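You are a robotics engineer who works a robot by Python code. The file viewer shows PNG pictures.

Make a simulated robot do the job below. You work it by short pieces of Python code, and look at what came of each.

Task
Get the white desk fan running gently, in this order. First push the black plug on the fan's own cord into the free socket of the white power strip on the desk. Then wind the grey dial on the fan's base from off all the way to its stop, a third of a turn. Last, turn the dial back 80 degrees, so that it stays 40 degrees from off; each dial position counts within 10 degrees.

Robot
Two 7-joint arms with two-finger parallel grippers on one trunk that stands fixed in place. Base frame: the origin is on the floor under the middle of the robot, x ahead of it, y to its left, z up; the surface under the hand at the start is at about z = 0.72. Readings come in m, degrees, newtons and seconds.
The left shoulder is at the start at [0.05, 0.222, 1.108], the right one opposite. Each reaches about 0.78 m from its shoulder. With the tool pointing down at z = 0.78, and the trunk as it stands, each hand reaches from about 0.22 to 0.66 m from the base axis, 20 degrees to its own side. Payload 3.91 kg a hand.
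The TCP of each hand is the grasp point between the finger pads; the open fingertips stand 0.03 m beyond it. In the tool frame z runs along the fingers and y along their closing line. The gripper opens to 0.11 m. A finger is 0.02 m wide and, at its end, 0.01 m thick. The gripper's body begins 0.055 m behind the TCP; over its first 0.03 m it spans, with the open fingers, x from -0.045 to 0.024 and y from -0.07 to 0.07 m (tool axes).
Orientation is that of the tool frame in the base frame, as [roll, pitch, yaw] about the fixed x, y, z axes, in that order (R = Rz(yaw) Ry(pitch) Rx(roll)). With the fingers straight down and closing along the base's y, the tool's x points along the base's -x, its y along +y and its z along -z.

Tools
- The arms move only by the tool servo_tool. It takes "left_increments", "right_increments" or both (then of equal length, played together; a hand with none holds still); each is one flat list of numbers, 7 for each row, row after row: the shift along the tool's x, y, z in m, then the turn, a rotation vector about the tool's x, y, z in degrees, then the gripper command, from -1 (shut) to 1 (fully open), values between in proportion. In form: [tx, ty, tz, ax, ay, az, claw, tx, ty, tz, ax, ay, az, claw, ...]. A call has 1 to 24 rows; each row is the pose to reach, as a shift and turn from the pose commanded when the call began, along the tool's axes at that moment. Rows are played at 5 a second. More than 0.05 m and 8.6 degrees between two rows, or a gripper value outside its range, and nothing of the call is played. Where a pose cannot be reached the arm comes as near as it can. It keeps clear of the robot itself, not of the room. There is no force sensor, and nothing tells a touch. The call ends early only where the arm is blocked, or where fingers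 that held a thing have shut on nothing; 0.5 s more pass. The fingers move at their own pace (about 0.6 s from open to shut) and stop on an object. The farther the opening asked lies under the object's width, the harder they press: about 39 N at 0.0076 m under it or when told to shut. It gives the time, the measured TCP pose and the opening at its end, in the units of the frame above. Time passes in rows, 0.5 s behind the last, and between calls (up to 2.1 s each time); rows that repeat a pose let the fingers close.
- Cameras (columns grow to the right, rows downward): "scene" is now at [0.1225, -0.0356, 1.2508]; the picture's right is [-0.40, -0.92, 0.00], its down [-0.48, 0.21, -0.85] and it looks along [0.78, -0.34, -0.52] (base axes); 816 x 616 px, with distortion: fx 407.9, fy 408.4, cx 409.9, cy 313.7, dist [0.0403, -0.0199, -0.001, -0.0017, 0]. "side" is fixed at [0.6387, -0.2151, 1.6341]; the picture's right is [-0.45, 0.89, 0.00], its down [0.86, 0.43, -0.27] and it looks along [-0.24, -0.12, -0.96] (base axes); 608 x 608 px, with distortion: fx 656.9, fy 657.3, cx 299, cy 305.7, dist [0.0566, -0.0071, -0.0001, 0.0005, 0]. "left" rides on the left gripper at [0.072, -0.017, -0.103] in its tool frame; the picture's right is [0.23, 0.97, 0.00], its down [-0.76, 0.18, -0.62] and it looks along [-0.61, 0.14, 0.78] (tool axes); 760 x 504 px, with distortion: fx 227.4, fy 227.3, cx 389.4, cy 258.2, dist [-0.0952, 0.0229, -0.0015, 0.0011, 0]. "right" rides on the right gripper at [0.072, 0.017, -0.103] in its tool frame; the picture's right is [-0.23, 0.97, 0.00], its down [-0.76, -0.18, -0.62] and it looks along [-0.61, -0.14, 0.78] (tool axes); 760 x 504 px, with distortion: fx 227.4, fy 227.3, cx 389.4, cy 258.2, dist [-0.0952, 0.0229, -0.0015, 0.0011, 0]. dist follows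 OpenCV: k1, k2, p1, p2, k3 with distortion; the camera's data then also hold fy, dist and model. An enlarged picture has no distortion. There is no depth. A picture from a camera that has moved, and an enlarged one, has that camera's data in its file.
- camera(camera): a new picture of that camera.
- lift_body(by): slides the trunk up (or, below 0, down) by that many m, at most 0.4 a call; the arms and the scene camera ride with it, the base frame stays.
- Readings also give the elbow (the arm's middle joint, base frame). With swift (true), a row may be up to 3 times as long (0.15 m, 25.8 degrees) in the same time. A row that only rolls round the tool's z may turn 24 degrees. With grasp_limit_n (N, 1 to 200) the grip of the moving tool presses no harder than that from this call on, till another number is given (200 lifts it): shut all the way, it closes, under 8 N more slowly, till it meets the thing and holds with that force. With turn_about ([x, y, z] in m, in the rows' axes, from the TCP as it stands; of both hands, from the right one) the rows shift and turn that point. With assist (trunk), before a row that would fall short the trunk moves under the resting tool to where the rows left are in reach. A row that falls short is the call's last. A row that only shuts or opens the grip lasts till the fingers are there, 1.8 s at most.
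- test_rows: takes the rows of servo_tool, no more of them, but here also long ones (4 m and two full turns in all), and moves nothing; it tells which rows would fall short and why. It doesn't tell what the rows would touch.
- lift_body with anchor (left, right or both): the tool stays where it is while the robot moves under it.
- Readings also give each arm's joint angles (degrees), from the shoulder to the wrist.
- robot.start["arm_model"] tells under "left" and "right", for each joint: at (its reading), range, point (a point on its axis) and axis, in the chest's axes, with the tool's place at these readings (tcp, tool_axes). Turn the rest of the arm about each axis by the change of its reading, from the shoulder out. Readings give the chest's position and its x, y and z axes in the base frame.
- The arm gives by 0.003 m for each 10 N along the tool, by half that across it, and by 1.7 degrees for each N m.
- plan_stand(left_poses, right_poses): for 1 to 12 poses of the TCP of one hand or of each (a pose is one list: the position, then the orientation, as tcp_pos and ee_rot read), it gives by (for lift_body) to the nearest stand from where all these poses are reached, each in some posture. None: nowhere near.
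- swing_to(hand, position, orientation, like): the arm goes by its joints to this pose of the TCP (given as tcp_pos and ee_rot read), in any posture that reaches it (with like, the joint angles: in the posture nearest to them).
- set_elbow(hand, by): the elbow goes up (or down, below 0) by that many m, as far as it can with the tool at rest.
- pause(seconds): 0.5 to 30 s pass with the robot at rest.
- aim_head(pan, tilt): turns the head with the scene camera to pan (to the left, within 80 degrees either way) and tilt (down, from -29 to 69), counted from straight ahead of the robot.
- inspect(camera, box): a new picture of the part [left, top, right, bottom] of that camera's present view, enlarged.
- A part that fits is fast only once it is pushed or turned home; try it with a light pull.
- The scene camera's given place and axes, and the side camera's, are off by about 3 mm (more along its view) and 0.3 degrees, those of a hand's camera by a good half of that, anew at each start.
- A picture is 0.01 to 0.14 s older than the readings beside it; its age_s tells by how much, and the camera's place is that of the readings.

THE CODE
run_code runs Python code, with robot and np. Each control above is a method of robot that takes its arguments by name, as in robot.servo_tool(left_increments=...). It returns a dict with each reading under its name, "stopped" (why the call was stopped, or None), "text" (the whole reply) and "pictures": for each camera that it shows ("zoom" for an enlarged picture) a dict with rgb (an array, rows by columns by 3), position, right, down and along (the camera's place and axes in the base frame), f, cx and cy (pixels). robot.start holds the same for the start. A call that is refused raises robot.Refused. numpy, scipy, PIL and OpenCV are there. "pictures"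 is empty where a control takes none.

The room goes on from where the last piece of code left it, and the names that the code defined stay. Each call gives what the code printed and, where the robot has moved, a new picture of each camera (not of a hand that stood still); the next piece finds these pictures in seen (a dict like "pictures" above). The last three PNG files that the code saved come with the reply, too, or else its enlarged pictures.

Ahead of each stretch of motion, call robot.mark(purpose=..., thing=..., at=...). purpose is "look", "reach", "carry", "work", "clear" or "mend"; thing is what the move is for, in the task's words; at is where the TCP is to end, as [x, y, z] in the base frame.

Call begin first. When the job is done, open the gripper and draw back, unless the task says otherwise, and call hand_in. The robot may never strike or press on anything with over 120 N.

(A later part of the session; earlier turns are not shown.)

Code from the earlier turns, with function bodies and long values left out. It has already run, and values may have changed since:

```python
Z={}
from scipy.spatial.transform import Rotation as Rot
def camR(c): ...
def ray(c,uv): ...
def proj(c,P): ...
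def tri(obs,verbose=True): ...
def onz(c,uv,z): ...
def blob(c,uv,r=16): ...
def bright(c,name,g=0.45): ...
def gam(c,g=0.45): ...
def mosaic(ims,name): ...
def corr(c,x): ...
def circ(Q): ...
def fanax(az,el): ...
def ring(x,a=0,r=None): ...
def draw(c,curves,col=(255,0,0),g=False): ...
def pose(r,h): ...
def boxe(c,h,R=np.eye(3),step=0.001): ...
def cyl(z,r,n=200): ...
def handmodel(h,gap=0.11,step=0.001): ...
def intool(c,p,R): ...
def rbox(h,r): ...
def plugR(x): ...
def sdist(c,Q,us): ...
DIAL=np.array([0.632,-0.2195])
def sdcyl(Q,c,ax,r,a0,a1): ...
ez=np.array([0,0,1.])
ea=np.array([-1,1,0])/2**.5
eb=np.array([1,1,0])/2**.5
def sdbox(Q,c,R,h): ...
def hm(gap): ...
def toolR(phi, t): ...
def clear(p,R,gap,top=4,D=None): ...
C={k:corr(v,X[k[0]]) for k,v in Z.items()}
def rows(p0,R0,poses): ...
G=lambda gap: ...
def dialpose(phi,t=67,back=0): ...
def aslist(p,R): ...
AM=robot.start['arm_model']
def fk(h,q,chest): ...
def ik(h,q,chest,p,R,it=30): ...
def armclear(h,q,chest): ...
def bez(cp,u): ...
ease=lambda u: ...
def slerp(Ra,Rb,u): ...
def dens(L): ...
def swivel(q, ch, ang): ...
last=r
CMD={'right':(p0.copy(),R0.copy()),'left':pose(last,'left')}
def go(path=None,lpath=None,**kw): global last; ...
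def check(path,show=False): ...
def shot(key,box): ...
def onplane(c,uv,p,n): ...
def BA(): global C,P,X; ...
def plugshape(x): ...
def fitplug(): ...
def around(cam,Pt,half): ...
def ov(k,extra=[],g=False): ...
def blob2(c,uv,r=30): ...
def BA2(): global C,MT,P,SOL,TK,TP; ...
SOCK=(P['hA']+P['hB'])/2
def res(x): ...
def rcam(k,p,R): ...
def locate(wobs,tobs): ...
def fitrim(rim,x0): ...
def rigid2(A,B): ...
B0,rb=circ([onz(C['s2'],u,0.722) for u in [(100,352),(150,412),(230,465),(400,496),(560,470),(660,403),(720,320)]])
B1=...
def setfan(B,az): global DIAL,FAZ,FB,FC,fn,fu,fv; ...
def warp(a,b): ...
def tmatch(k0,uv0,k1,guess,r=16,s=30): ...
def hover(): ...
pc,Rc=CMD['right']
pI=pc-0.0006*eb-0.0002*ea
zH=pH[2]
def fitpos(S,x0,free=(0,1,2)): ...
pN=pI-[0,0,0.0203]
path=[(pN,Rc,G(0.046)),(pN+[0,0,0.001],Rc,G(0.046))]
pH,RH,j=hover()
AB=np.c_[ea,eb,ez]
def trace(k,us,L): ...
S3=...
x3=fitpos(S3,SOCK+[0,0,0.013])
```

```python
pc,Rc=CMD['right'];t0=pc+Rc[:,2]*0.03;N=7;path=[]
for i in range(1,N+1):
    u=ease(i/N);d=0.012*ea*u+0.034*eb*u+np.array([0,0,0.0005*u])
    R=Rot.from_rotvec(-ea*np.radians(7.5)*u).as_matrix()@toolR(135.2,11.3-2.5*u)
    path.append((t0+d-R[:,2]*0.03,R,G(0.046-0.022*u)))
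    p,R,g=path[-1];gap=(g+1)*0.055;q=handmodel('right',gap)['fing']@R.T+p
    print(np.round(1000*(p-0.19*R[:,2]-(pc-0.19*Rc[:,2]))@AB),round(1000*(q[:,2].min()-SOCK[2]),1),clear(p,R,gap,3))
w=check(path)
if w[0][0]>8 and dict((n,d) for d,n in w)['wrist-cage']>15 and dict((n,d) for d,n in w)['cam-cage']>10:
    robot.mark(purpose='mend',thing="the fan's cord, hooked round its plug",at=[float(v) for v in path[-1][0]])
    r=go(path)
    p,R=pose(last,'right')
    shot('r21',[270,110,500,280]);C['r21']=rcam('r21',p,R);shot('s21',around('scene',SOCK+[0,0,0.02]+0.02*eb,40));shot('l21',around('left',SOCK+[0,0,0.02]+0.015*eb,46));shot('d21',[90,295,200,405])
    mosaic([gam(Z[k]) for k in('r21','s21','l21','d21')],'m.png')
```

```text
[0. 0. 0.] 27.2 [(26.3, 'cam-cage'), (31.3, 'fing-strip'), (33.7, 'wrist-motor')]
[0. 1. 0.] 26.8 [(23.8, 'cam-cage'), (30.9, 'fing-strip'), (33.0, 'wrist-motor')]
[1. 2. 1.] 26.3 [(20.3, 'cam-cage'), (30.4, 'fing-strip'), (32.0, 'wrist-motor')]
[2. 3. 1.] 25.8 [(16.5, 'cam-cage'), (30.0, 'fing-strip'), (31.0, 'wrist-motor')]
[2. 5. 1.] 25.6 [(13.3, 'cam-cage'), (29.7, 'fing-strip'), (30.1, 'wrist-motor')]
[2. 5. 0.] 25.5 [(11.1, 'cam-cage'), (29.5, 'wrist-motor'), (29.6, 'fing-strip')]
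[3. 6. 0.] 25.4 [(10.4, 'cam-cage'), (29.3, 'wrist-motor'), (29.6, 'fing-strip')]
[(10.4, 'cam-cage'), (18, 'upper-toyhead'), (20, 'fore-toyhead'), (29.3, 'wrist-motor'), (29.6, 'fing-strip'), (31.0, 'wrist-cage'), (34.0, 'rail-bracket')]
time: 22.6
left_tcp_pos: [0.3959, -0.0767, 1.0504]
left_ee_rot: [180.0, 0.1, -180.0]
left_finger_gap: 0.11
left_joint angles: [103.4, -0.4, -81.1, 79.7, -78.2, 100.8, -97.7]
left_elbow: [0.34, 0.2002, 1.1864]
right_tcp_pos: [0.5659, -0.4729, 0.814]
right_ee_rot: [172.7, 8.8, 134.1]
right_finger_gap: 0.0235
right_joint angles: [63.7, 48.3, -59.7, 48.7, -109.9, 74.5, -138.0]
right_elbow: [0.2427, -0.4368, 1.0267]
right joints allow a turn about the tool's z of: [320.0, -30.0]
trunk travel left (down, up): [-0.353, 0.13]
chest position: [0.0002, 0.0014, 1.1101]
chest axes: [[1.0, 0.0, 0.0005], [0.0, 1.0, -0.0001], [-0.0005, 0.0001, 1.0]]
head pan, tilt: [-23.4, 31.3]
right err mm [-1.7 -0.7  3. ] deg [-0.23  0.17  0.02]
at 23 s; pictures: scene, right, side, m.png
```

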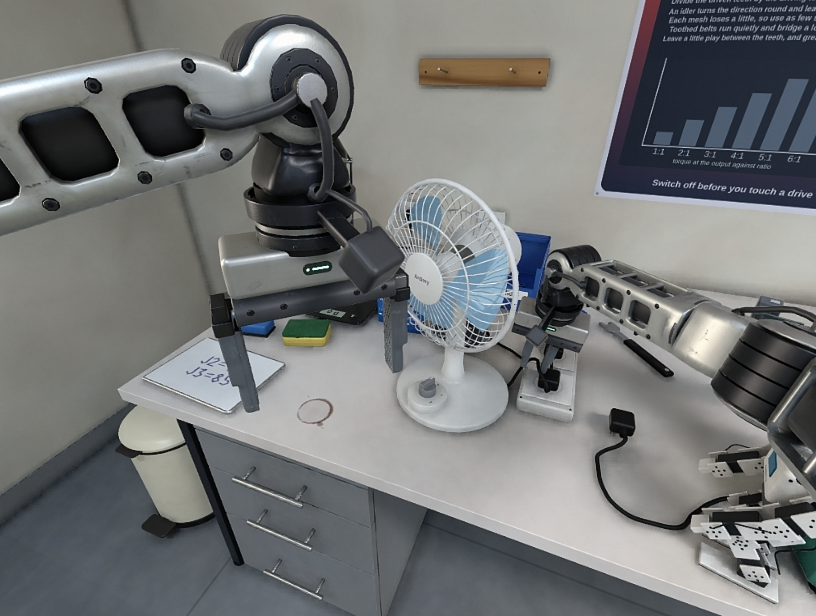

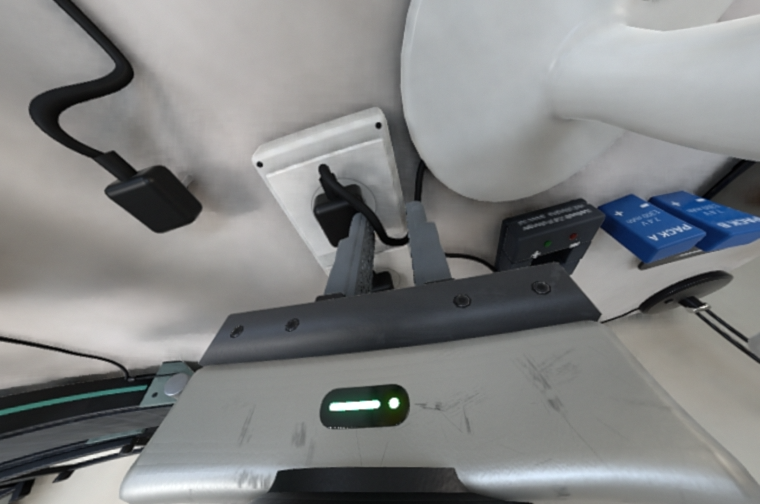

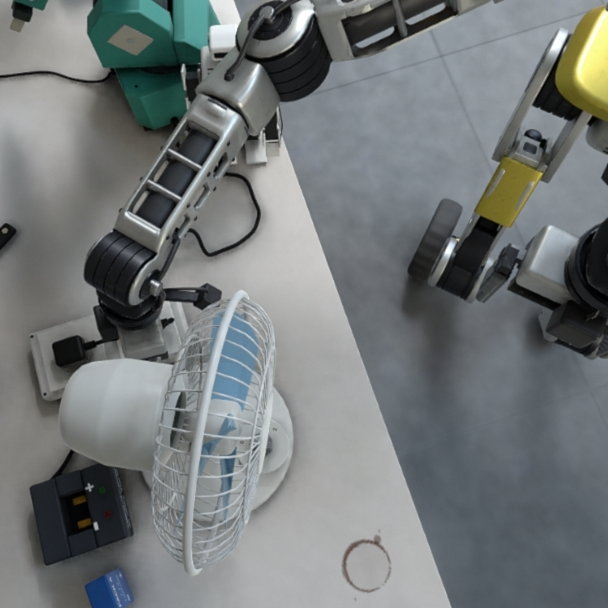

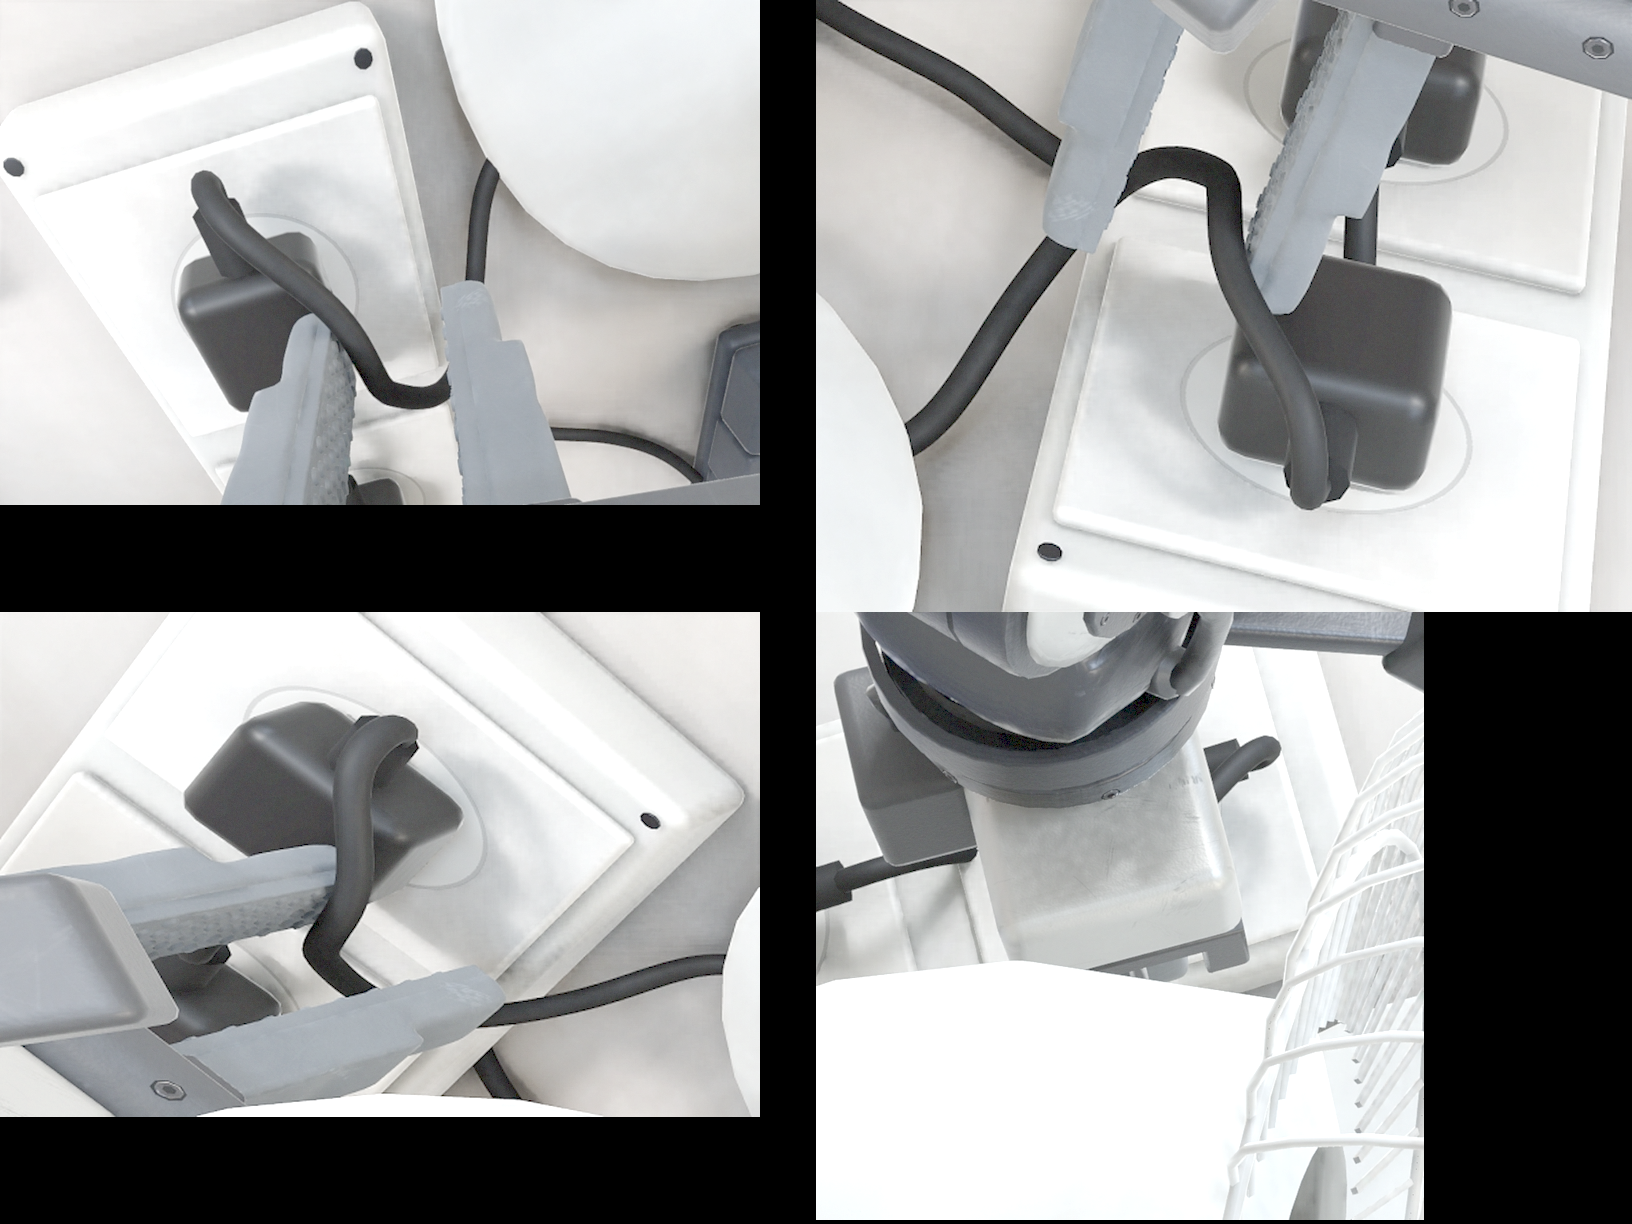

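```python
def gpose(c,z,phi,t,back=0,d=0.021):
    R=toolR(phi,t);return np.r_[c,z]-R[:,2]*(d+back),R
def sim(q,path,ch,every=1,show=True,gapf=lambda g:(g+1)*0.055):
    w={}
    for i,(p,R,g) in enumerate(path):
        q,e=ik('right',q,ch,p,R);c=clear(p,R,gapf(g),6);a,el=armclear('right',q,ch)
        if show and(i%every==0 or i==len(path)-1): print(np.round(p,3),np.round(q),round(e,4),c[:2],a[:1],np.round(el,3),round(swivel(q,ch,None)))
        for d,n in c+a: w[n]=min(w.get(n,999),d)
    print(sorted((d,n) for n,d in w.items())[:7]);return q
pc,Rc=CMD['right'];ch=np.array(last['chest position'])
R1=toolR(158,12);p1=np.array([0.515,-0.478,0.875]);N=8;pathA=[]
for i in range(1,N+1):
    u=ease(i/N);pathA.append((bez([pc,pc+[-0.002,-0.003,0.045],p1],u),slerp(Rc,R1,u),G(0.024+0.016*u)))
q=sim(last['right_joint angles'],pathA,ch)
pB,RB=gpose(DIAL,0.758,160,57,0.055);N=18;pathB=[]
for i in range(1,N+1):
    u=ease(i/N);pathB.append((bez([p1,[0.40,-0.45,0.885],[0.42,-0.25,0.85],pB],u),slerp(R1,RB,u),G(0.04+0.048*u)))
for sw in(None,25):
    print('swivel',sw)
    q1=q if sw is None else swivel(q,ch,sw)
    q2=sim(q1,pathB,ch,3)
    setfan(B0,107.7)
    pathC=[(*gpose(DIAL,0.7715,ph,67),G(0.031)) for ph in list(range(163,122,-8))+list(range(131,204,8))]
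    sim(q2,pathC,ch,5)
    setfan(B1,107.7)
```

```text
[ 0.567 -0.472  0.814] [  64.   48.  -60.   48. -110.   75. -139.] 0.0 [(10.6, 'cam-cage'), (29.7, 'wrist-motor')] [(19, 'upper-toyhead')] [ 0.245 -0.431  1.026] -16
[ 0.566 -0.473  0.824] [  65.   49.  -60.   50. -110.   76. -141.] 0.0 [(12.4, 'cam-cage'), (27.1, 'body-motor')] [(19, 'upper-toyhead')] [ 0.243 -0.434  1.03 ] -16
[ 0.562 -0.474  0.836] [  65.   51.  -60.   53. -110.   77. -143.] 0.0 [(17.8, 'cam-cage'), (23.6, 'body-motor')] [(19, 'upper-toyhead')] [ 0.238 -0.44   1.035] -16
[ 0.553 -0.475  0.849] [  66.   53.  -60.   58. -110.   79. -146.] 0.0 [(25.8, 'body-motor'), (27.0, 'wrist-cage')] [(18, 'upper-toyhead')] [ 0.229 -0.449  1.04 ] -15
[ 0.542 -0.476  0.861] [  65.   57.  -60.   63. -110.   81. -148.] 0.0 [(27.9, 'body-cage'), (28.6, 'wrist-cage')] [(19, 'upper-toyhead')] [ 0.216 -0.46   1.045] -14
[ 0.529 -0.477  0.869] [  65.   60.  -61.   68. -109.   81. -149.] 0.0 [(22.5, 'body-cage'), (25.5, 'rail-cage')] [(22, 'upper-toyhead')] [ 0.204 -0.469  1.049] -13
[ 0.519 -0.478  0.874] [  64.   62.  -60.   72. -109.   82. -151.] 0.0 [(22.7, 'body-cage'), (26.3, 'rail-cage')] [(25, 'upper-toyhead')] [ 0.194 -0.476  1.052] -12
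[ 0.515 -0.478  0.875] [  64.   63.  -60.   73. -109.   82. -151.] 0.0 [(24.3, 'body-cage'), (27.7, 'rail-cage')] [(26, 'upper-toyhead')] [ 0.19  -0.478  1.053] -12
[(10.6, 'cam-cage'), (18, 'upper-toyhead'), (20, 'fore-toyhead'), (22.5, 'body-cage'), (23.6, 'body-motor'), (25.5, 'rail-cage'), (27.0, 'wrist-cage')]
swivel None
[ 0.512 -0.477  0.875] [  64.   64.  -60.   74. -109.   82. -150.] 0.0 [(24.6, 'body-cage'), (27.9, 'rail-cage')] [(27, 'upper-toyhead')] [ 0.187 -0.48   1.054] -11
[ 0.48  -0.462  0.877] [  59.   73.  -60.   91. -110.   76. -141.] 0.0 [(22.3, 'body-cage'), (23.9, 'rail-cage')] [(37, 'fore-toyhead')] [ 0.145 -0.5    1.064] -6
[ 0.445 -0.408  0.871] [  53.   80.  -62.  113. -122.   68. -121.] 0.0 [(40.7, 'rail-cage'), (43.3, 'body-cage')] [(43, 'fore-toyhead')] [ 0.111 -0.511  1.075] 0
[ 0.448 -0.328  0.852] [  49.   71.  -67.  123. -147.   73. -101.] 0.0 [(40.2, 'block-cage'), (52.5, 'rail-cage')] [(17, 'upper-toyhead')] [ 0.142 -0.496  1.04 ] -3
[ 0.494 -0.272  0.825] [  54.   56.  -79.  115. -164.   76.  -90.] 0.0148 [(38.5, 'block-cage'), (54.0, 'rail-cage')] [(-10, 'upper-toyhead')] [ 0.2   -0.457  1.005] -6
[ 0.543 -0.259  0.804] [  84.   43. -123.  102. -164.   68.  -63.] 0.0139 [(32.1, 'block-cage'), (38.7, 'fing-base')] [(80, 'fore-cage')] [ 0.278 -0.41   1.077] 22
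[ 0.555 -0.259  0.799] [  91.   37. -134.   99. -164.   65.  -54.] 0.0038 [(28.9, 'block-cage'), (32.7, 'fing-boss')] [(71, 'fore-cage')] [ 0.298 -0.387  1.1  ] 32
[(-11, 'upper-toyhead'), (-9, 'fore-toyhead'), (22.3, 'body-cage'), (23.9, 'rail-cage'), (28.9, 'block-cage'), (32.7, 'fing-boss'), (34.7, 'fing-base')]
[ 0.613 -0.214  0.78 ] [  90.   15. -147.   80. -164.   62.  -37.] 0.0069 [(2.2, 'fing-boss'), (11.9, 'cam-desk')] [(53, 'fore-cage')] [ 0.34  -0.289  1.091] 50
[ 0.621 -0.204  0.78 ] [  76.   -3. -135.   40. -131.   81.  -52.] 0.0 [(2.2, 'fing-boss'), (11.9, 'cam-desk')] [(89, 'fore-cage')] [ 0.334 -0.19   1.025] 38
[ 0.613 -0.214  0.78 ] [  90.   15. -147.   80. -164.   62.  -37.] 0.0069 [(2.2, 'fing-boss'), (11.9, 'cam-desk')] [(53, 'fore-cage')] [ 0.34  -0.289  1.091] 50
[ 0.614 -0.228  0.78 ] [  42.   44.  -64.   77. -164.    9. -134.] 0.0001 [(2.2, 'fing-boss'), (11.9, 'cam-desk')] [(3, 'upper-toyarms')] [ 0.207 -0.415  0.947] -13
[(2.2, 'fing-boss'), (3, 'upper-toyarms'), (5, 'fore-toyarms'), (11.9, 'cam-desk'), (15.4, 'block-cage'), (18.8, 'fing-base'), (24.2, 'fing-neck')]
swivel 25
[ 0.512 -0.477  0.875] [ 110.   61. -132.   74.  -80.   60. -148.] 0.0 [(24.6, 'body-cage'), (27.9, 'rail-cage')] [(46, 'fore-cage')] [ 0.201 -0.475  1.152] 25
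[ 0.48  -0.462  0.877] [ 117.   70. -135.   91.  -93.   57. -137.] 0.0 [(22.3, 'body-cage'), (23.9, 'rail-cage')] [(62, 'fore-cage')] [ 0.16  -0.495  1.15 ] 20
[ 0.445 -0.408  0.871] [ 120.   77. -138.  113. -117.   57. -114.] 0.0 [(40.7, 'rail-cage'), (43.3, 'body-cage')] [(76, 'fore-toyhead')] [ 0.126 -0.508  1.137] 16
[ 0.448 -0.328  0.852] [ 110.   65. -138.  123. -144.   60.  -80.] 0.0 [(40.2, 'block-cage'), (52.5, 'rail-cage')] [(87, 'fore-toyhead')] [ 0.184 -0.485  1.143] 23
[ 0.494 -0.272  0.825] [  97.   48. -133.  115. -158.   67.  -61.] 0.0 [(38.5, 'block-cage'), (54.0, 'rail-cage')] [(101, 'fore-cage')] [ 0.261 -0.431  1.123] 28
[ 0.543 -0.259  0.804] [  91.   39. -131.  102. -164.   66.  -56.] 0.0 [(32.1, 'block-cage'), (38.7, 'fing-base')] [(78, 'fore-cage')] [ 0.291 -0.397  1.099] 30
[ 0.555 -0.259  0.799] [  92.   36. -135.   99. -164.   65.  -53.] 0.0016 [(28.9, 'block-cage'), (32.7, 'fing-boss')] [(71, 'fore-cage')] [ 0.3   -0.384  1.103] 33
[(22.3, 'body-cage'), (23.9, 'rail-cage'), (28.9, 'block-cage'), (32.7, 'fing-boss'), (34.7, 'fing-base'), (37.6, 'wrist-cage'), (45.8, 'flange-cage')]
[ 0.613 -0.214  0.78 ] [  90.   15. -147.   80. -164.   62.  -37.] 0.0069 [(2.2, 'fing-boss'), (11.9, 'cam-desk')] [(53, 'fore-cage')] [ 0.34  -0.289  1.091] 50
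[ 0.621 -0.204  0.78 ] [  76.   -3. -135.   40. -131.   81.  -52.] 0.0 [(2.2, 'fing-boss'), (11.9, 'cam-desk')] [(89, 'fore-cage')] [ 0.334 -0.19   1.025] 38
[ 0.613 -0.214  0.78 ] [  90.   15. -147.   80. -164.   62.  -37.] 0.0069 [(2.2, 'fing-boss'), (11.9, 'cam-desk')] [(53, 'fore-cage')] [ 0.34  -0.289  1.091] 50
[ 0.614 -0.228  0.78 ] [  42.   44.  -64.   77. -164.    9. -134.] 0.0001 [(2.2, 'fing-boss'), (11.9, 'cam-desk')] [(3, 'upper-toyarms')] [ 0.207 -0.415  0.947] -13
[(2.2, 'fing-boss'), (3, 'upper-toyarms'), (5, 'fore-toyarms'), (11.9, 'cam-desk'), (15.4, 'block-cage'), (18.8, 'fing-base'), (24.2, 'fing-neck')]
at 23 s; pictures: none, as the robot has not moved
```

```python
import copy
RNG=np.array(AM['right']['range']);AM['right']['range']=[[-720,720]]*7
setfan(B0,107.7)
qs=np.array([80,30,-120,90,-160,60,-60.]);MAP={}
for by in(0,-0.1,-0.2):
    chh=ch+[0,0,by];print('trunk',by)
    for ph in(112,125,140,155,170,185,200):
        p,R=gpose(DIAL,0.7715,ph,67);q,e=ik('right',qs,chh,p,R,60);line=[]
        if e>1e-3: print(ph,'far');continue
        for sw in(45,30,15,0,-30,-60):
            q=swivel(q,chh,sw);a,el=armclear('right',q,chh);qq=q.copy()
            if qq[5]<0: qq[4]-=180;qq[5]*=-1;qq[6]-=180
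            qq[4]=qq[4]%360-360;qq[6]=(qq[6]+180)%360-180
            MAP[by,ph,sw]=qq
            line.append(f"{sw}: j3 {qq[2]:.0f} w {qq[4]:.0f}/{qq[5]:.0f}/{qq[6]:.0f} c{a[0][0]}")
        print(ph,f'j4 {q[3]:.0f} |',' | '.join(line))
AM['right']['range']=RNG.tolist();setfan(B1,107.7)
```

```text
trunk 0
112 far
125 j4 44 | 45: j3 -141 w -127/78/-50 c87 | 30: j3 -127 w -140/82/-54 c82 | 15: j3 -113 w -153/86/-58 c81 | 0: j3 -99 w -167/88/-64 c83 | -30: j3 -70 w -194/87/-75 c89 | -60: j3 -42 w -221/82/-85 c89
140 j4 64 | 45: j3 -141 w -141/74/-44 c66 | 30: j3 -128 w -152/78/-51 c63 | 15: j3 -113 w -163/81/-58 c65 | 0: j3 -98 w -175/83/-66 c71 | -30: j3 -68 w -198/81/-82 c89 | -60: j3 -40 w -220/73/-97 c89
155 j4 76 | 45: j3 -142 w -158/67/-41 c56 | 30: j3 -128 w -166/70/-51 c57 | 15: j3 -113 w -175/72/-61 c63 | 0: j3 -97 w -183/72/-71 c70 | -30: j3 -64 w -200/68/-90 c66 | -60: j3 -35 w -216/59/-108 c78
170 j4 82 | 45: j3 -143 w -176/58/-40 c52 | 30: j3 -128 w -181/59/-52 c57 | 15: j3 -112 w -186/58/-64 c62 | 0: j3 -94 w -191/56/-75 c51 | -30: j3 -58 w -199/51/-99 c37 | -60: j3 -29 w -205/43/-125 c66
185 j4 83 | 45: j3 -143 w -197/46/-36 c52 | 30: j3 -127 w -198/43/-50 c54 | 15: j3 -108 w -198/40/-65 c42 | 0: j3 -88 w -197/37/-80 c17 | -30: j3 -50 w -190/32/-115 c17 | -60: j3 -21 w -178/30/-155 c54
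200 j4 79 | 45: j3 -141 w -226/33/-21 c54 | 30: j3 -124 w -225/26/-35 c54 | 15: j3 -104 w -220/19/-54 c22 | 0: j3 -83 w -204/14/-82 c1 | -30: j3 -44 w -149/16/-162 c10 | -60: j3 -15 w -134/28/157 c54
trunk -0.1
112 j4 42 | 45: j3 -137 w -115/90/-57 c89 | 30: j3 -123 w -129/95/-59 c82 | 15: j3 -109 w -143/99/-63 c80 | 0: j3 -95 w -158/101/-68 c82 | -30: j3 -67 w -189/103/-79 c89 | -60: j3 -39 w -218/98/-89 c80
125 j4 63 | 45: j3 -138 w -123/85/-51 c69 | 30: j3 -124 w -136/91/-56 c62 | 15: j3 -110 w -149/96/-62 c62 | 0: j3 -96 w -163/99/-70 c67 | -30: j3 -67 w -191/100/-86 c86 | -60: j3 -39 w -218/94/-100 c38
140 j4 79 | 45: j3 -139 w -136/78/-48 c59 | 30: j3 -126 w -146/84/-56 c55 | 15: j3 -111 w -157/89/-64 c59 | 0: j3 -96 w -168/92/-74 c67 | -30: j3 -65 w -192/92/-93 c69 | -60: j3 -37 w -214/84/-111 c10
155 j4 90 | 45: j3 -141 w -150/69/-47 c56 | 30: j3 -128 w -158/74/-58 c57 | 15: j3 -112 w -166/78/-68 c63 | 0: j3 -95 w -174/79/-79 c59 | -30: j3 -61 w -191/79/-101 c22 | -60: j3 -33 w -206/72/-122 c-7
170 j4 96 | 45: j3 -144 w -167/58/-47 c55 | 30: j3 -130 w -170/60/-60 c59 | 15: j3 -112 w -174/62/-73 c46 | 0: j3 -93 w -178/63/-85 c23 | -30: j3 -54 w -186/62/-111 c-6 | -60: j3 -26 w -193/58/-137 c-15
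185 j4 97 | 45: j3 -147 w -186/44/-44 c54 | 30: j3 -131 w -183/43/-60 c48 | 15: j3 -111 w -181/43/-77 c6 | 0: j3 -89 w -178/43/-94 c-11 | -30: j3 -47 w -174/44/-127 c-13 | -60: j3 -19 w -171/47/-159 c-16
200 j4 93 | 45: j3 -148 w -214/29/-29 c54 | 30: j3 -131 w -204/23/-51 c23 | 15: j3 -109 w -187/20/-80 c-19 | 0: j3 -84 w -168/21/-112 c-27 | -30: j3 -41 w -145/30/-159 c-17 | -60: j3 -13 w -142/44/171 c-10
trunk -0.2
112 j4 53 | 45: j3 -134 w -112/96/-61 c81 | 30: j3 -120 w -126/102/-64 c73 | 15: j3 -106 w -141/107/-69 c71 | 0: j3 -92 w -156/110/-75 c75 | -30: j3 -64 w -188/112/-89 c46 | -60: j3 -37 w -219/107/-102 c5
125 j4 71 | 45: j3 -134 w -118/89/-57 c69 | 30: j3 -121 w -131/96/-62 c62 | 15: j3 -107 w -144/102/-69 c62 | 0: j3 -92 w -158/106/-77 c68 | -30: j3 -63 w -188/109/-95 c25 | -60: j3 -37 w -217/102/-112 c-31
140 j4 87 | 45: j3 -136 w -128/79/-56 c65 | 30: j3 -123 w -138/87/-63 c61 | 15: j3 -108 w -149/93/-72 c63 | 0: j3 -92 w -161/98/-81 c64 | -30: j3 -61 w -186/100/-102 c10 | -60: j3 -35 w -210/94/-122 c-59
155 j4 97 | 45: j3 -140 w -141/68/-56 c65 | 30: j3 -126 w -147/75/-66 c64 | 15: j3 -110 w -155/81/-76 c61 | 0: j3 -92 w -163/85/-87 c21 | -30: j3 -57 w -181/88/-109 c-1 | -60: j3 -31 w -199/84/-132 c-76
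170 j4 103 | 45: j3 -144 w -154/55/-56 c62 | 30: j3 -130 w -156/60/-69 c52 | 15: j3 -112 w -160/64/-82 c27 | 0: j3 -91 w -164/68/-94 c-14 | -30: j3 -52 w -174/73/-119 c-20 | -60: j3 -25 w -185/73/-144 c-85
185 j4 104 | 45: j3 -149 w -171/38/-53 c54 | 30: j3 -134 w -165/41/-72 c15 | 15: j3 -114 w -162/44/-89 c-11 | 0: j3 -89 w -160/48/-105 c-28 | -30: j3 -45 w -160/56/-134 c-35 | -60: j3 -18 w -165/64/-160 c-86
200 j4 100 | 45: j3 -153 w -200/21/-36 c41 | 30: j3 -137 w -178/19/-70 c-10 | 15: j3 -115 w -156/22/-103 c-34 | 0: j3 -88 w -143/28/-127 c-53 | -30: j3 -40 w -137/43/-158 c-40 | -60: j3 -12 w -142/58/179 c-80
at 23 s; pictures: none, as the robot has not moved
```

```python
AM['right']['range']=RNG.tolist()
D40=hm(0.088)
def swingclear(qa,qb,show=False):
    w={};L=0;pp=None;zmin=9
    for u in np.linspace(0,1,21):
        q=qa+(qb-qa)*u;p,R,pts,_=fk('right',q,ch);c=clear(p,R,0,3,D40);a,el=armclear('right',q,ch)
        if show: print(np.round(p,3),np.round(pts[5],3),c[:2],a[:1])
        for d,n in c+a: w[n]=min(w.get(n,999),d)
        L+=0 if pp is None else np.linalg.norm(p-pp);pp=p;zmin=min(zmin,p[2])
    return sorted((d,n) for n,d in w.items())[:4],round(L,3),round(zmin,3)
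def mkA(p1,R1,N=14):
    pc,Rc=CMD['right'];path=[]
    for i in range(1,N+1):
        u=ease(i/N);path.append((bez([pc,pc+[-0.002,-0.004,0.05],[0.52,-0.495,0.88],p1],u),slerp(Rc,R1,u),G(0.024+0.064*ease((u-0.25)/0.7))))
    return path
for p1,ph,t in(([0.42,-0.45,0.92],170,20),([0.39,-0.42,0.92],175,20),([0.38,-0.36,0.92],180,20)):
    pathA=mkA(np.array(p1),toolR(ph,t));print(p1)
    qa=sim(last['right_joint angles'],pathA,ch,show=False);print(np.round(qa))
    for phb,back in((150,0.10),(150,0.14),(160,0.12)):
        pB,RB=gpose(DIAL,0.758,phb,55,back)
        qb,e=ik('right',[90,40,-130,105,16,-65,126],ch,pB,RB,60);qb=swivel(qb,ch,28)
        print('  ',phb,back,np.round(qb),swingclear(qa,qb))
```

```text
[0.42, -0.45, 0.92]
[(10.7, 'cam-cage'), (14, 'upper-toyhead'), (16, 'fore-toyhead'), (25.9, 'body-motor'), (26.3, 'body-cage'), (29.1, 'rail-cage'), (29.5, 'wrist-cage')]
[  56.   88.  -58.  108. -102.   72. -148.]
   150 0.1 [  93.   32. -129.  104.   28.  -79.  128.] ([(-15.7, 'rail-cage'), (-14.9, 'body-cage'), (-7.8, 'fing-cage'), (-1.5, 'cam-cage')], np.float64(0.538), np.float64(0.827))
   150 0.14 [  97.   31. -130.  112.   31.  -85.  131.] ([(-9.4, 'rail-cage'), (-8.5, 'body-cage'), (-2.2, 'fing-cage'), (6.0, 'block-cage')], np.float64(0.566), np.float64(0.85))
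   160 0.12 [  96.   41. -132.  114.   19.  -74.  124.] ([(-10.7, 'rail-cage'), (-8.6, 'body-cage'), (-4.6, 'fing-cage'), (3.3, 'cam-cage')], np.float64(0.516), np.float64(0.839))
[0.39, -0.42, 0.92]
[(10.8, 'cam-cage'), (14, 'upper-toyhead'), (16, 'fore-toyhead'), (23.9, 'body-cage'), (26.3, 'rail-cage'), (26.4, 'body-motor'), (29.9, 'wrist-cage')]
[  54.   93.  -58.  118. -101.   69. -147.]
   150 0.1 [  93.   32. -129.  104.   28.  -79.  128.] ([(7.0, 'cam-cage'), (11.5, 'body-cage'), (11.9, 'rail-cage'), (23.1, 'fing-cage')], np.float64(0.522), np.float64(0.827))
   150 0.14 [  97.   31. -130.  112.   31.  -85.  131.] ([(22.5, 'body-cage'), (23.5, 'rail-cage'), (27.2, 'cam-cage'), (33.8, 'fing-cage')], np.float64(0.547), np.float64(0.85))
   160 0.12 [  96.   41. -132.  114.   19.  -74.  124.] ([(11.6, 'cam-cage'), (20.7, 'rail-cage'), (21.4, 'body-cage'), (27.6, 'fing-cage')], np.float64(0.502), np.float64(0.839))
[0.38, -0.36, 0.92]
[(10.9, 'cam-cage'), (13, 'upper-toyhead'), (15, 'fore-toyhead'), (15.5, 'rail-cage'), (17.5, 'body-cage'), (26.8, 'body-motor'), (28.5, 'fing-cage')]
[  55.   89.  -57.  126. -104.   73. -141.]
   150 0.1 [  93.   32. -129.  104.   28.  -79.  128.] ([(37.0, 'fing-cage'), (37, 'fore-toyhead'), (37, 'upper-toyhead'), (48.2, 'cam-cage')], np.float64(0.55), np.float64(0.827))
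   150 0.14 [  97.   31. -130.  112.   31.  -85.  131.] ([(40, 'upper-toyhead'), (42, 'fore-toyhead'), (49.7, 'fing-cage'), (64.5, 'block-cage')], np.float64(0.57), np.float64(0.85))
   160 0.12 [  96.   41. -132.  114.   19.  -74.  124.] ([(30.3, 'fing-cage'), (44, 'fore-toyhead'), (45, 'upper-toyhead'), (47.0, 'rail-cage')], np.float64(0.527), np.float64(0.839))
at 23 s; pictures: none, as the robot has not moved
```

```python
def mkA(p1,R1,N=17):
    pc,Rc=CMD['right'];path=[]
    for i in range(1,N+1):
        u=ease(i/N);path.append((bez([pc,pc+[-0.002,-0.004,0.045],[0.53,-0.505,0.895],[0.375,-0.48,0.915],p1],u),slerp(Rc,R1,u),G(0.024+0.064*ease((u-0.45)/0.5))))
    return path
for p1,ph,t in(([0.37,-0.31,0.91],175,20),([0.37,-0.27,0.91],170,20),([0.39,-0.25,0.91],170,25)):
    pathA=mkA(np.array(p1),toolR(ph,t));print(p1)
    qa=sim(last['right_joint angles'],pathA,ch,show=False);print(np.round(qa),max(np.linalg.norm(a[0]-b[0]) for a,b in zip(pathA,pathA[1:])))
    for phb,back in((145,0.10),(145,0.13),(150,0.13)):
        pB,RB=gpose(DIAL,0.758,phb,55,back)
        qb,e=ik('right',[90,40,-130,105,16,-65,126],ch,pB,RB,60);qb=swivel(qb,ch,28)
        print('  ',phb,back,np.round(qb),swingclear(qa,qb))
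    print(robot.test_rows(right_increments=rows(*CMD['right'],pathA))['text'])
```

```text
[0.37, -0.31, 0.91]
[(10.6, 'cam-cage'), (14, 'upper-toyhead'), (16, 'fore-toyhead'), (26.1, 'body-motor'), (29.7, 'wrist-motor'), (30.6, 'wrist-cage'), (31.1, 'fing-strip')]
[  55.   82.  -58.  133. -112.   80. -124.] 0.03418735625303703
   145 0.1 [  93.   28. -128.  101.   33.  -82.  130.] ([(27, 'upper-toyhead'), (29, 'fore-toyhead'), (46.6, 'fing-cage'), (61.6, 'rail-cage')], np.float64(0.619), np.float64(0.827))
   145 0.13 [  96.   28. -129.  106.   36.  -86.  132.] ([(30, 'upper-toyhead'), (32, 'fore-toyhead'), (51.7, 'fing-cage'), (80.1, 'rail-cage')], np.float64(0.632), np.float64(0.844))
   150 0.13 [  96.   32. -130.  110.   30.  -83.  130.] ([(32, 'upper-toyhead'), (34, 'fore-toyhead'), (48.8, 'fing-cage'), (71.6, 'rail-cage')], np.float64(0.619), np.float64(0.845))
every row is in reach
[0.37, -0.27, 0.91]
[(10.5, 'cam-cage'), (14, 'upper-toyhead'), (16, 'fore-toyhead'), (25.8, 'body-motor'), (29.7, 'wrist-motor'), (30.4, 'body-cage'), (30.4, 'wrist-cage')]
[  57.   72.  -59.  135. -116.   89. -111.] 0.03873498333776771
   145 0.1 [  93.   28. -128.  101.   33.  -82.  130.] ([(22, 'upper-toyhead'), (24, 'fore-toyhead'), (49.2, 'fing-cage'), (61.6, 'rail-cage')], np.float64(0.678), np.float64(0.827))
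   145 0.13 [  96.   28. -129.  106.   36.  -86.  132.] ([(23, 'upper-toyhead'), (25, 'fore-toyhead'), (51.7, 'fing-cage'), (80.1, 'rail-cage')], np.float64(0.689), np.float64(0.844))
   150 0.13 [  96.   32. -130.  110.   30.  -83.  130.] ([(25, 'upper-toyhead'), (27, 'fore-toyhead'), (48.8, 'fing-cage'), (71.6, 'rail-cage')], np.float64(0.674), np.float64(0.845))
every row is in reach
[0.39, -0.25, 0.91]
[(10.6, 'cam-cage'), (13, 'upper-toyhead'), (15, 'fore-toyhead'), (26.5, 'body-motor'), (28.6, 'body-cage'), (29.6, 'wrist-cage'), (29.8, 'wrist-motor')]
[  57.   66.  -60.  135. -124.   91. -107.] 0.04054122243470016
   145 0.1 [  93.   28. -128.  101.   33.  -82.  130.] ([(15, 'upper-toyhead'), (17, 'fore-toyhead'), (49.2, 'fing-cage'), (61.6, 'rail-cage')], np.float64(0.696), np.float64(0.827))
   145 0.13 [  96.   28. -129.  106.   36.  -86.  132.] ([(15, 'upper-toyhead'), (17, 'fore-toyhead'), (51.7, 'fing-cage'), (80.1, 'rail-cage')], np.float64(0.707), np.float64(0.845))
   150 0.13 [  96.   32. -130.  110.   30.  -83.  130.] ([(17, 'upper-toyhead'), (19, 'fore-toyhead'), (48.8, 'fing-cage'), (71.6, 'rail-cage')], np.float64(0.692), np.float64(0.845))
every row is in reach
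at 23 s; pictures: scene, side
```

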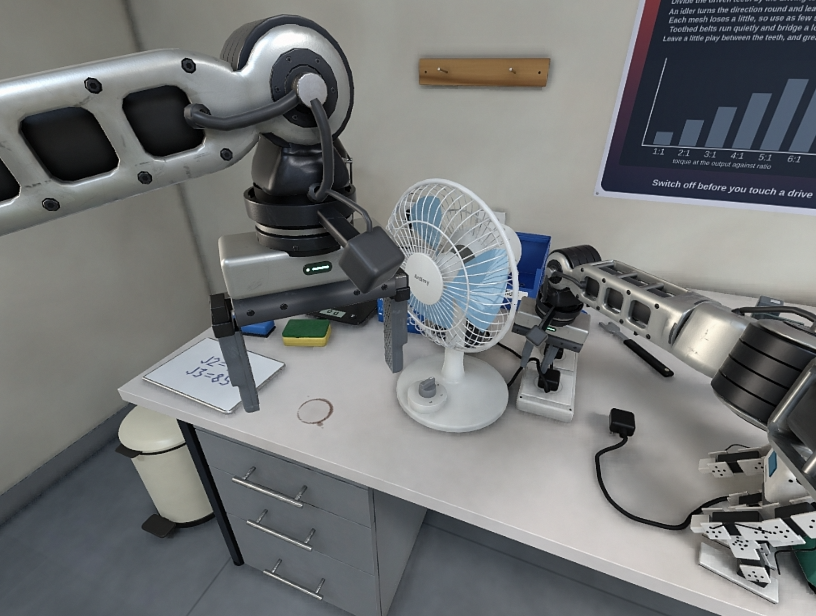

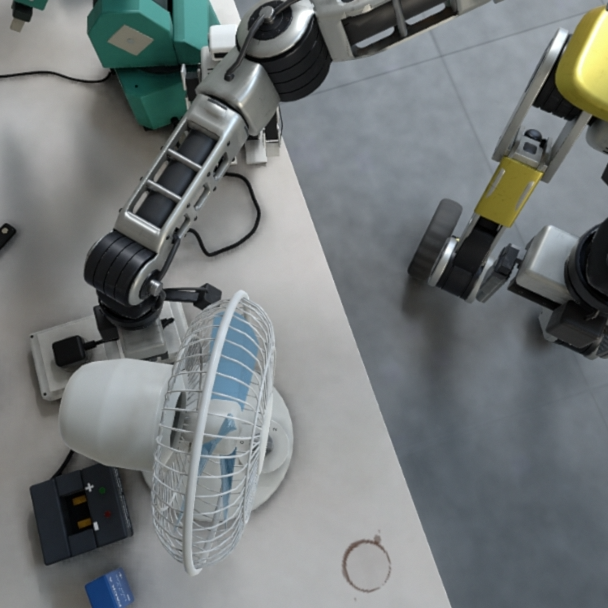

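```python
def mkA(p1,R1,N=17):
    pc,Rc=CMD['right'];path=[]
    for i in range(1,N+1):
        u=ease(i/N);path.append((bez([pc,pc+[-0.003,-0.006,0.045],[0.54,-0.525,0.94],[0.375,-0.48,0.955],p1],u),slerp(Rc,R1,min(1,1.25*u-0.25*u*u)),G(0.024+0.064*ease((u-0.45)/0.5))))
    return path
p1=np.array([0.37,-0.32,0.93]);pathA=mkA(p1,toolR(175,18))
w=check(pathA)
pl,Rl=pose(last,'left');CMD['left']=(pl,Rl);pl1=np.array([0.37,0.19,1.05]);Rl1=toolR(155,0)
lp=[(pl+(pl1-pl)*ease(i/13),slerp(Rl,Rl1,ease(i/13)),1) for i in range(1,18)]
q=last['left_joint angles']
for p,R,g in lp: q,e=ik('left',q,ch,p,R)
print(np.round(q),e,fk('left',q,ch)[2][3])
t=robot.test_rows(right_increments=rows(*CMD['right'],pathA),left_increments=rows(pl,Rl,lp))['text'];print(t)
if w[0][0]>9 and t.startswith('every'):
    robot.mark(purpose='clear',thing="the black plug and its cord",at=[float(v) for v in p1])
    r=go(pathA,lp)
    shot('s22',around('scene',SOCK+[0,0,0.02]+0.02*eb,40));shot('d22',[90,295,200,405])
    mosaic([gam(Z[k]) for k in('s22','d22')],'m.png')
```

```text
[(10.8, 'cam-cage'), (17, 'upper-toyhead'), (19, 'fore-toyhead'), (24.6, 'body-motor'), (29.8, 'wrist-motor'), (31.0, 'wrist-cage'), (31.1, 'fing-strip')]
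[  98.   49.  -73.  115.  -75.  108. -136.] 7.963524704316038e-09 [0.2551 0.4375 1.1457]
every row is in reach
time: 26.4
left_tcp_pos: [0.3702, 0.1893, 1.0497]
left_ee_rot: [-180.0, -0.3, 155.1]
left_finger_gap: 0.11
left_joint angles: [105.3, 50.6, -81.8, 115.1, -72.1, 103.8, -137.5]
left_elbow: [0.2458, 0.4396, 1.1682]
right_tcp_pos: [0.37, -0.3188, 0.9316]
right_ee_rot: [179.9, 18.1, 175.1]
right_finger_gap: 0.0881
right_joint angles: [58.1, 82.3, -56.0, 131.7, -105.9, 83.5, -126.8]
right_elbow: [0.1056, -0.518, 1.0892]
left joints allow a turn about the tool's z of: [30.0, -330.0]
right joints allow a turn about the tool's z of: [300.0, -40.0]
trunk travel left (down, up): [-0.353, 0.13]
chest position: [0.0006, 0.0014, 1.1096]
chest axes: [[1.0, 0.0, -0.0001], [0.0, 1.0, 0.0], [0.0001, 0.0, 1.0]]
head pan, tilt: [-23.4, 31.3]
right err mm [0.  1.2 1.6] deg [ 0.09 -0.11  0.13]
left err mm [ 0.2 -0.7 -0.3] deg [0.13 0.27 0.1 ]
at 26 s; pictures: scene, right, left, side, m.png
```

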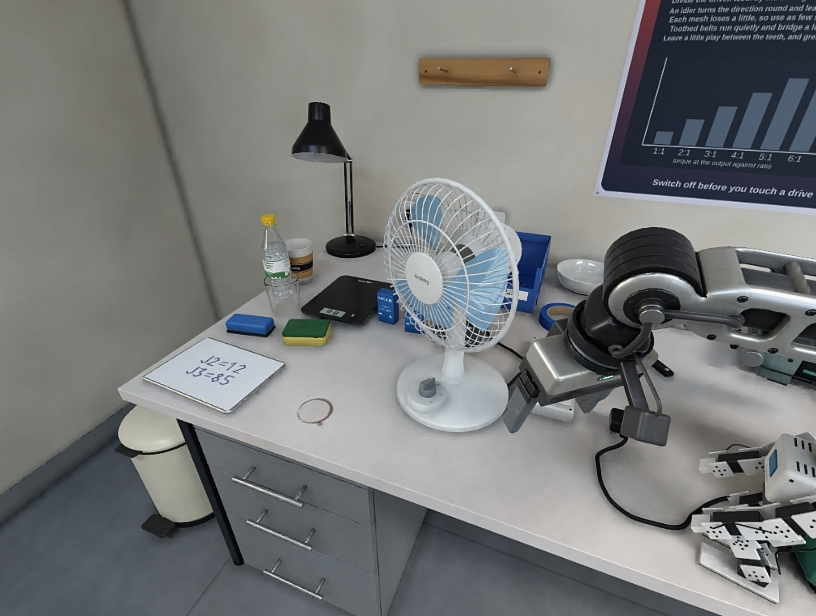

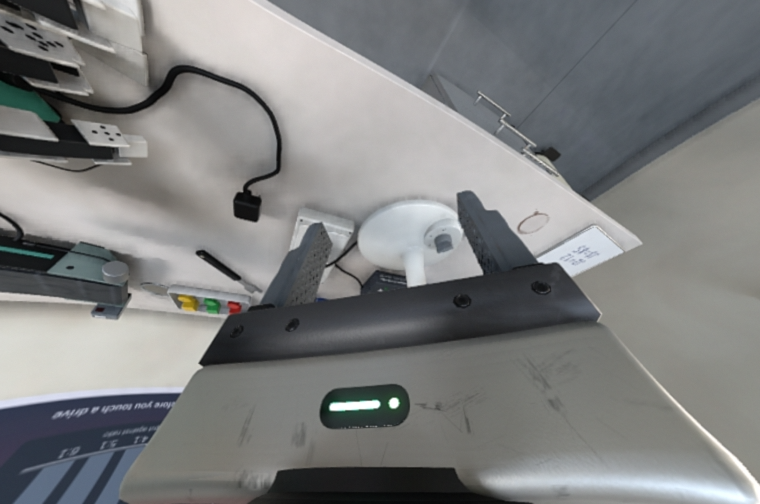

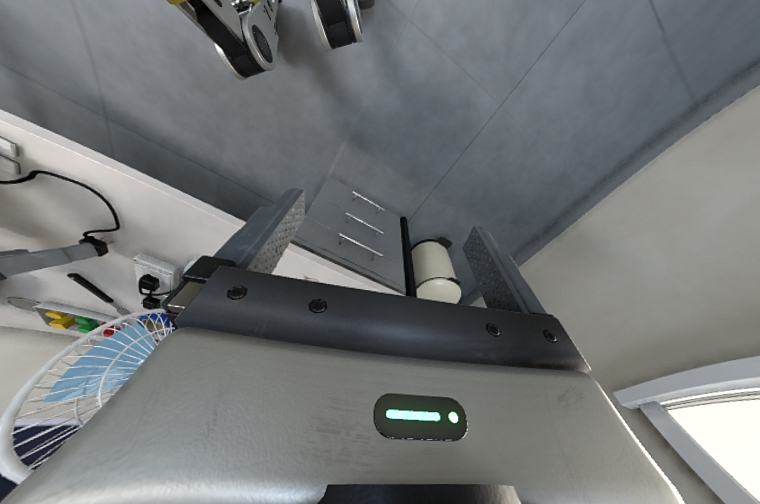

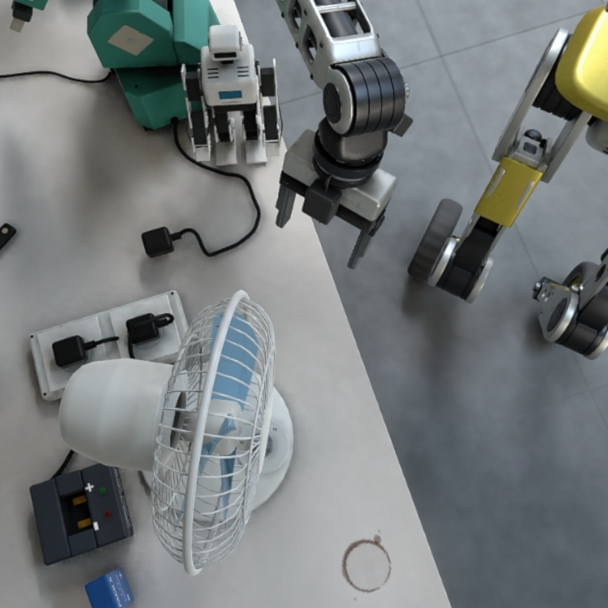

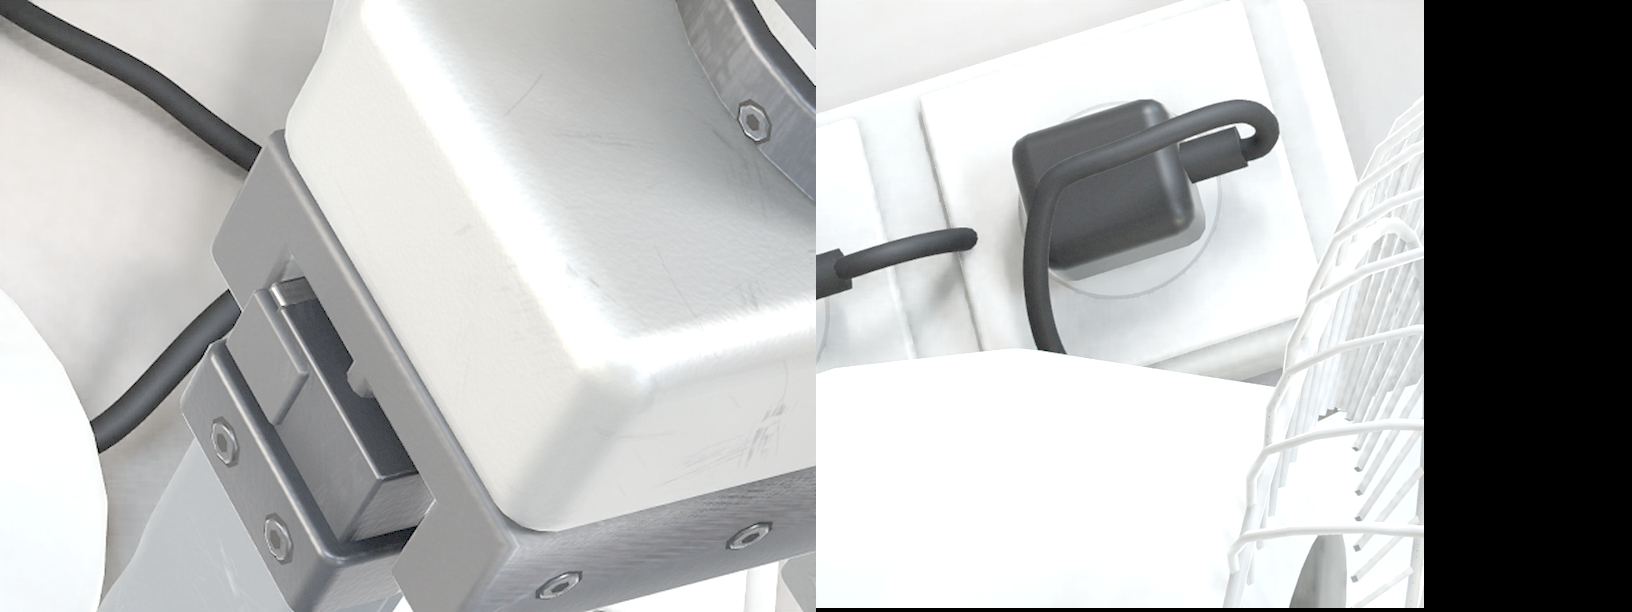

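```python
ch=np.array(last['chest position']);qa=np.array(last['right_joint angles'])
pB,RB=gpose(DIAL,0.758,145,55,0.13)
qb,e=ik('right',[90,40,-130,105,16,-65,126],ch,pB,RB,60)
for sw in(10,20,28):
    qb=swivel(qb,ch,sw);print(sw,np.round(qb),swingclear(qa,qb))
qb=swivel(qb,ch,25);res_=swingclear(qa,qb,True)
d=(pB-p1)/np.linalg.norm(pB-p1)
print('max dev',max(np.linalg.norm(np.cross(fk('right',qa+(qb-qa)*u,ch)[0]-p1,d)) for u in np.linspace(0,1,41)),max(np.linalg.norm(fk('right',qa+(qb-qa)*u,ch)[0]-(p1+(pB-p1)*u)) for u in np.linspace(0,1,41)))
```

```text
10 [  81.   35. -110.  106.   25.  -94.  119.] ([(25, 'upper-toyhead'), (27, 'fore-toyhead'), (39.2, 'fing-cage'), (70.6, 'cam-cage')], np.float64(0.615), np.float64(0.845))
20 [  90.   31. -121.  106.   31.  -90.  127.] ([(32, 'upper-toyhead'), (34, 'fore-toyhead'), (47.9, 'fing-cage'), (80.1, 'rail-cage')], np.float64(0.624), np.float64(0.845))
28 [  96.   28. -129.  106.   36.  -86.  132.] ([(36, 'upper-toyhead'), (38, 'fore-toyhead'), (51.7, 'fing-cage'), (80.1, 'rail-cage')], np.float64(0.639), np.float64(0.845))
[ 0.37  -0.318  0.93 ] [ 0.311 -0.313  1.111] [(88.2, 'block-cage'), (104.9, 'rail-cage')] [(68, 'upper-toyhead')]
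[ 0.373 -0.27   0.923] [ 0.319 -0.306  1.102] [(85.2, 'block-cage'), (103.7, 'rail-cage')] [(59, 'upper-toyhead')]
[ 0.374 -0.224  0.923] [ 0.327 -0.297  1.092] [(91.3, 'block-cage'), (110.0, 'flange-cage')] [(51, 'upper-toyhead')]
[ 0.375 -0.182  0.93 ] [ 0.335 -0.288  1.083] [(99.3, 'block-cage'), (110.5, 'wrist-cage')] [(46, 'upper-toyhead')]
[ 0.377 -0.145  0.943] [ 0.342 -0.278  1.074] [(102.4, 'wrist-cage'), (109.9, 'block-cage')] [(42, 'upper-toyhead')]
[ 0.382 -0.114  0.958] [ 0.348 -0.267  1.065] [(96.8, 'wrist-cage'), (119.9, 'body-cage')] [(39, 'upper-toyhead')]
[ 0.391 -0.088  0.974] [ 0.354 -0.255  1.057] [(92.6, 'wrist-cage'), (126.3, 'body-cage')] [(36, 'upper-toyhead')]
[ 0.403 -0.068  0.988] [ 0.359 -0.243  1.049] [(91.5, 'wrist-cage'), (133.9, 'flange-cage')] [(35, 'upper-toyhead')]
[ 0.419 -0.054  0.999] [ 0.364 -0.231  1.04 ] [(91.5, 'wrist-cage'), (129.2, 'cam-cage')] [(35, 'upper-toyhead')]
[ 0.438 -0.044  1.004] [ 0.368 -0.219  1.032] [(94.0, 'wrist-cage'), (116.0, 'cam-cage')] [(35, 'upper-toyhead')]
[ 0.458 -0.039  1.004] [ 0.371 -0.207  1.024] [(98.7, 'wrist-cage'), (108.3, 'cam-cage')] [(38, 'upper-toyhead')]
[ 0.479 -0.038  0.996] [ 0.373 -0.195  1.016] [(104.5, 'cam-cage'), (104.7, 'wrist-cage')] [(44, 'upper-toyhead')]
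[ 0.499 -0.041  0.983] [ 0.375 -0.183  1.009] [(104.2, 'cam-cage'), (111.2, 'wrist-cage')] [(52, 'upper-toyhead')]
[ 0.517 -0.049  0.964] [ 0.377 -0.172  1.001] [(111.5, 'cam-cage'), (117.7, 'wrist-cage')] [(62, 'upper-toyhead')]
[ 0.53  -0.06   0.942] [ 0.378 -0.162  0.994] [(125.0, 'wrist-cage'), (126.8, 'cam-cage')] [(74, 'upper-toyhead')]
[ 0.54  -0.077  0.918] [ 0.38  -0.153  0.986] [(130.4, 'body-cage'), (132.9, 'wrist-cage')] [(86, 'upper-toyhead')]
[ 0.544 -0.097  0.894] [ 0.381 -0.144  0.979] [(121.6, 'rail-cage'), (122.4, 'body-cage')] [(100, 'upper-toyhead')]
[ 0.543 -0.122  0.873] [ 0.382 -0.137  0.972] [(99.5, 'fing-cage'), (111.2, 'rail-cage')] [(101, 'fore-cage')]
[ 0.537 -0.149  0.857] [ 0.383 -0.13   0.966] [(72.1, 'fing-cage'), (96.5, 'rail-cage')] [(100, 'fore-cage')]
[ 0.527 -0.179  0.847] [ 0.384 -0.125  0.959] [(52.6, 'fing-cage'), (82.9, 'rail-cage')] [(99, 'fore-cage')]
[ 0.513 -0.21   0.845] [ 0.386 -0.12   0.954] [(51.7, 'fing-cage'), (80.1, 'rail-cage')] [(98, 'fore-cage')]
max dev 0.24035554651578003 0.2543476124235913
at 26 s; pictures: none, as the robot has not moved
```

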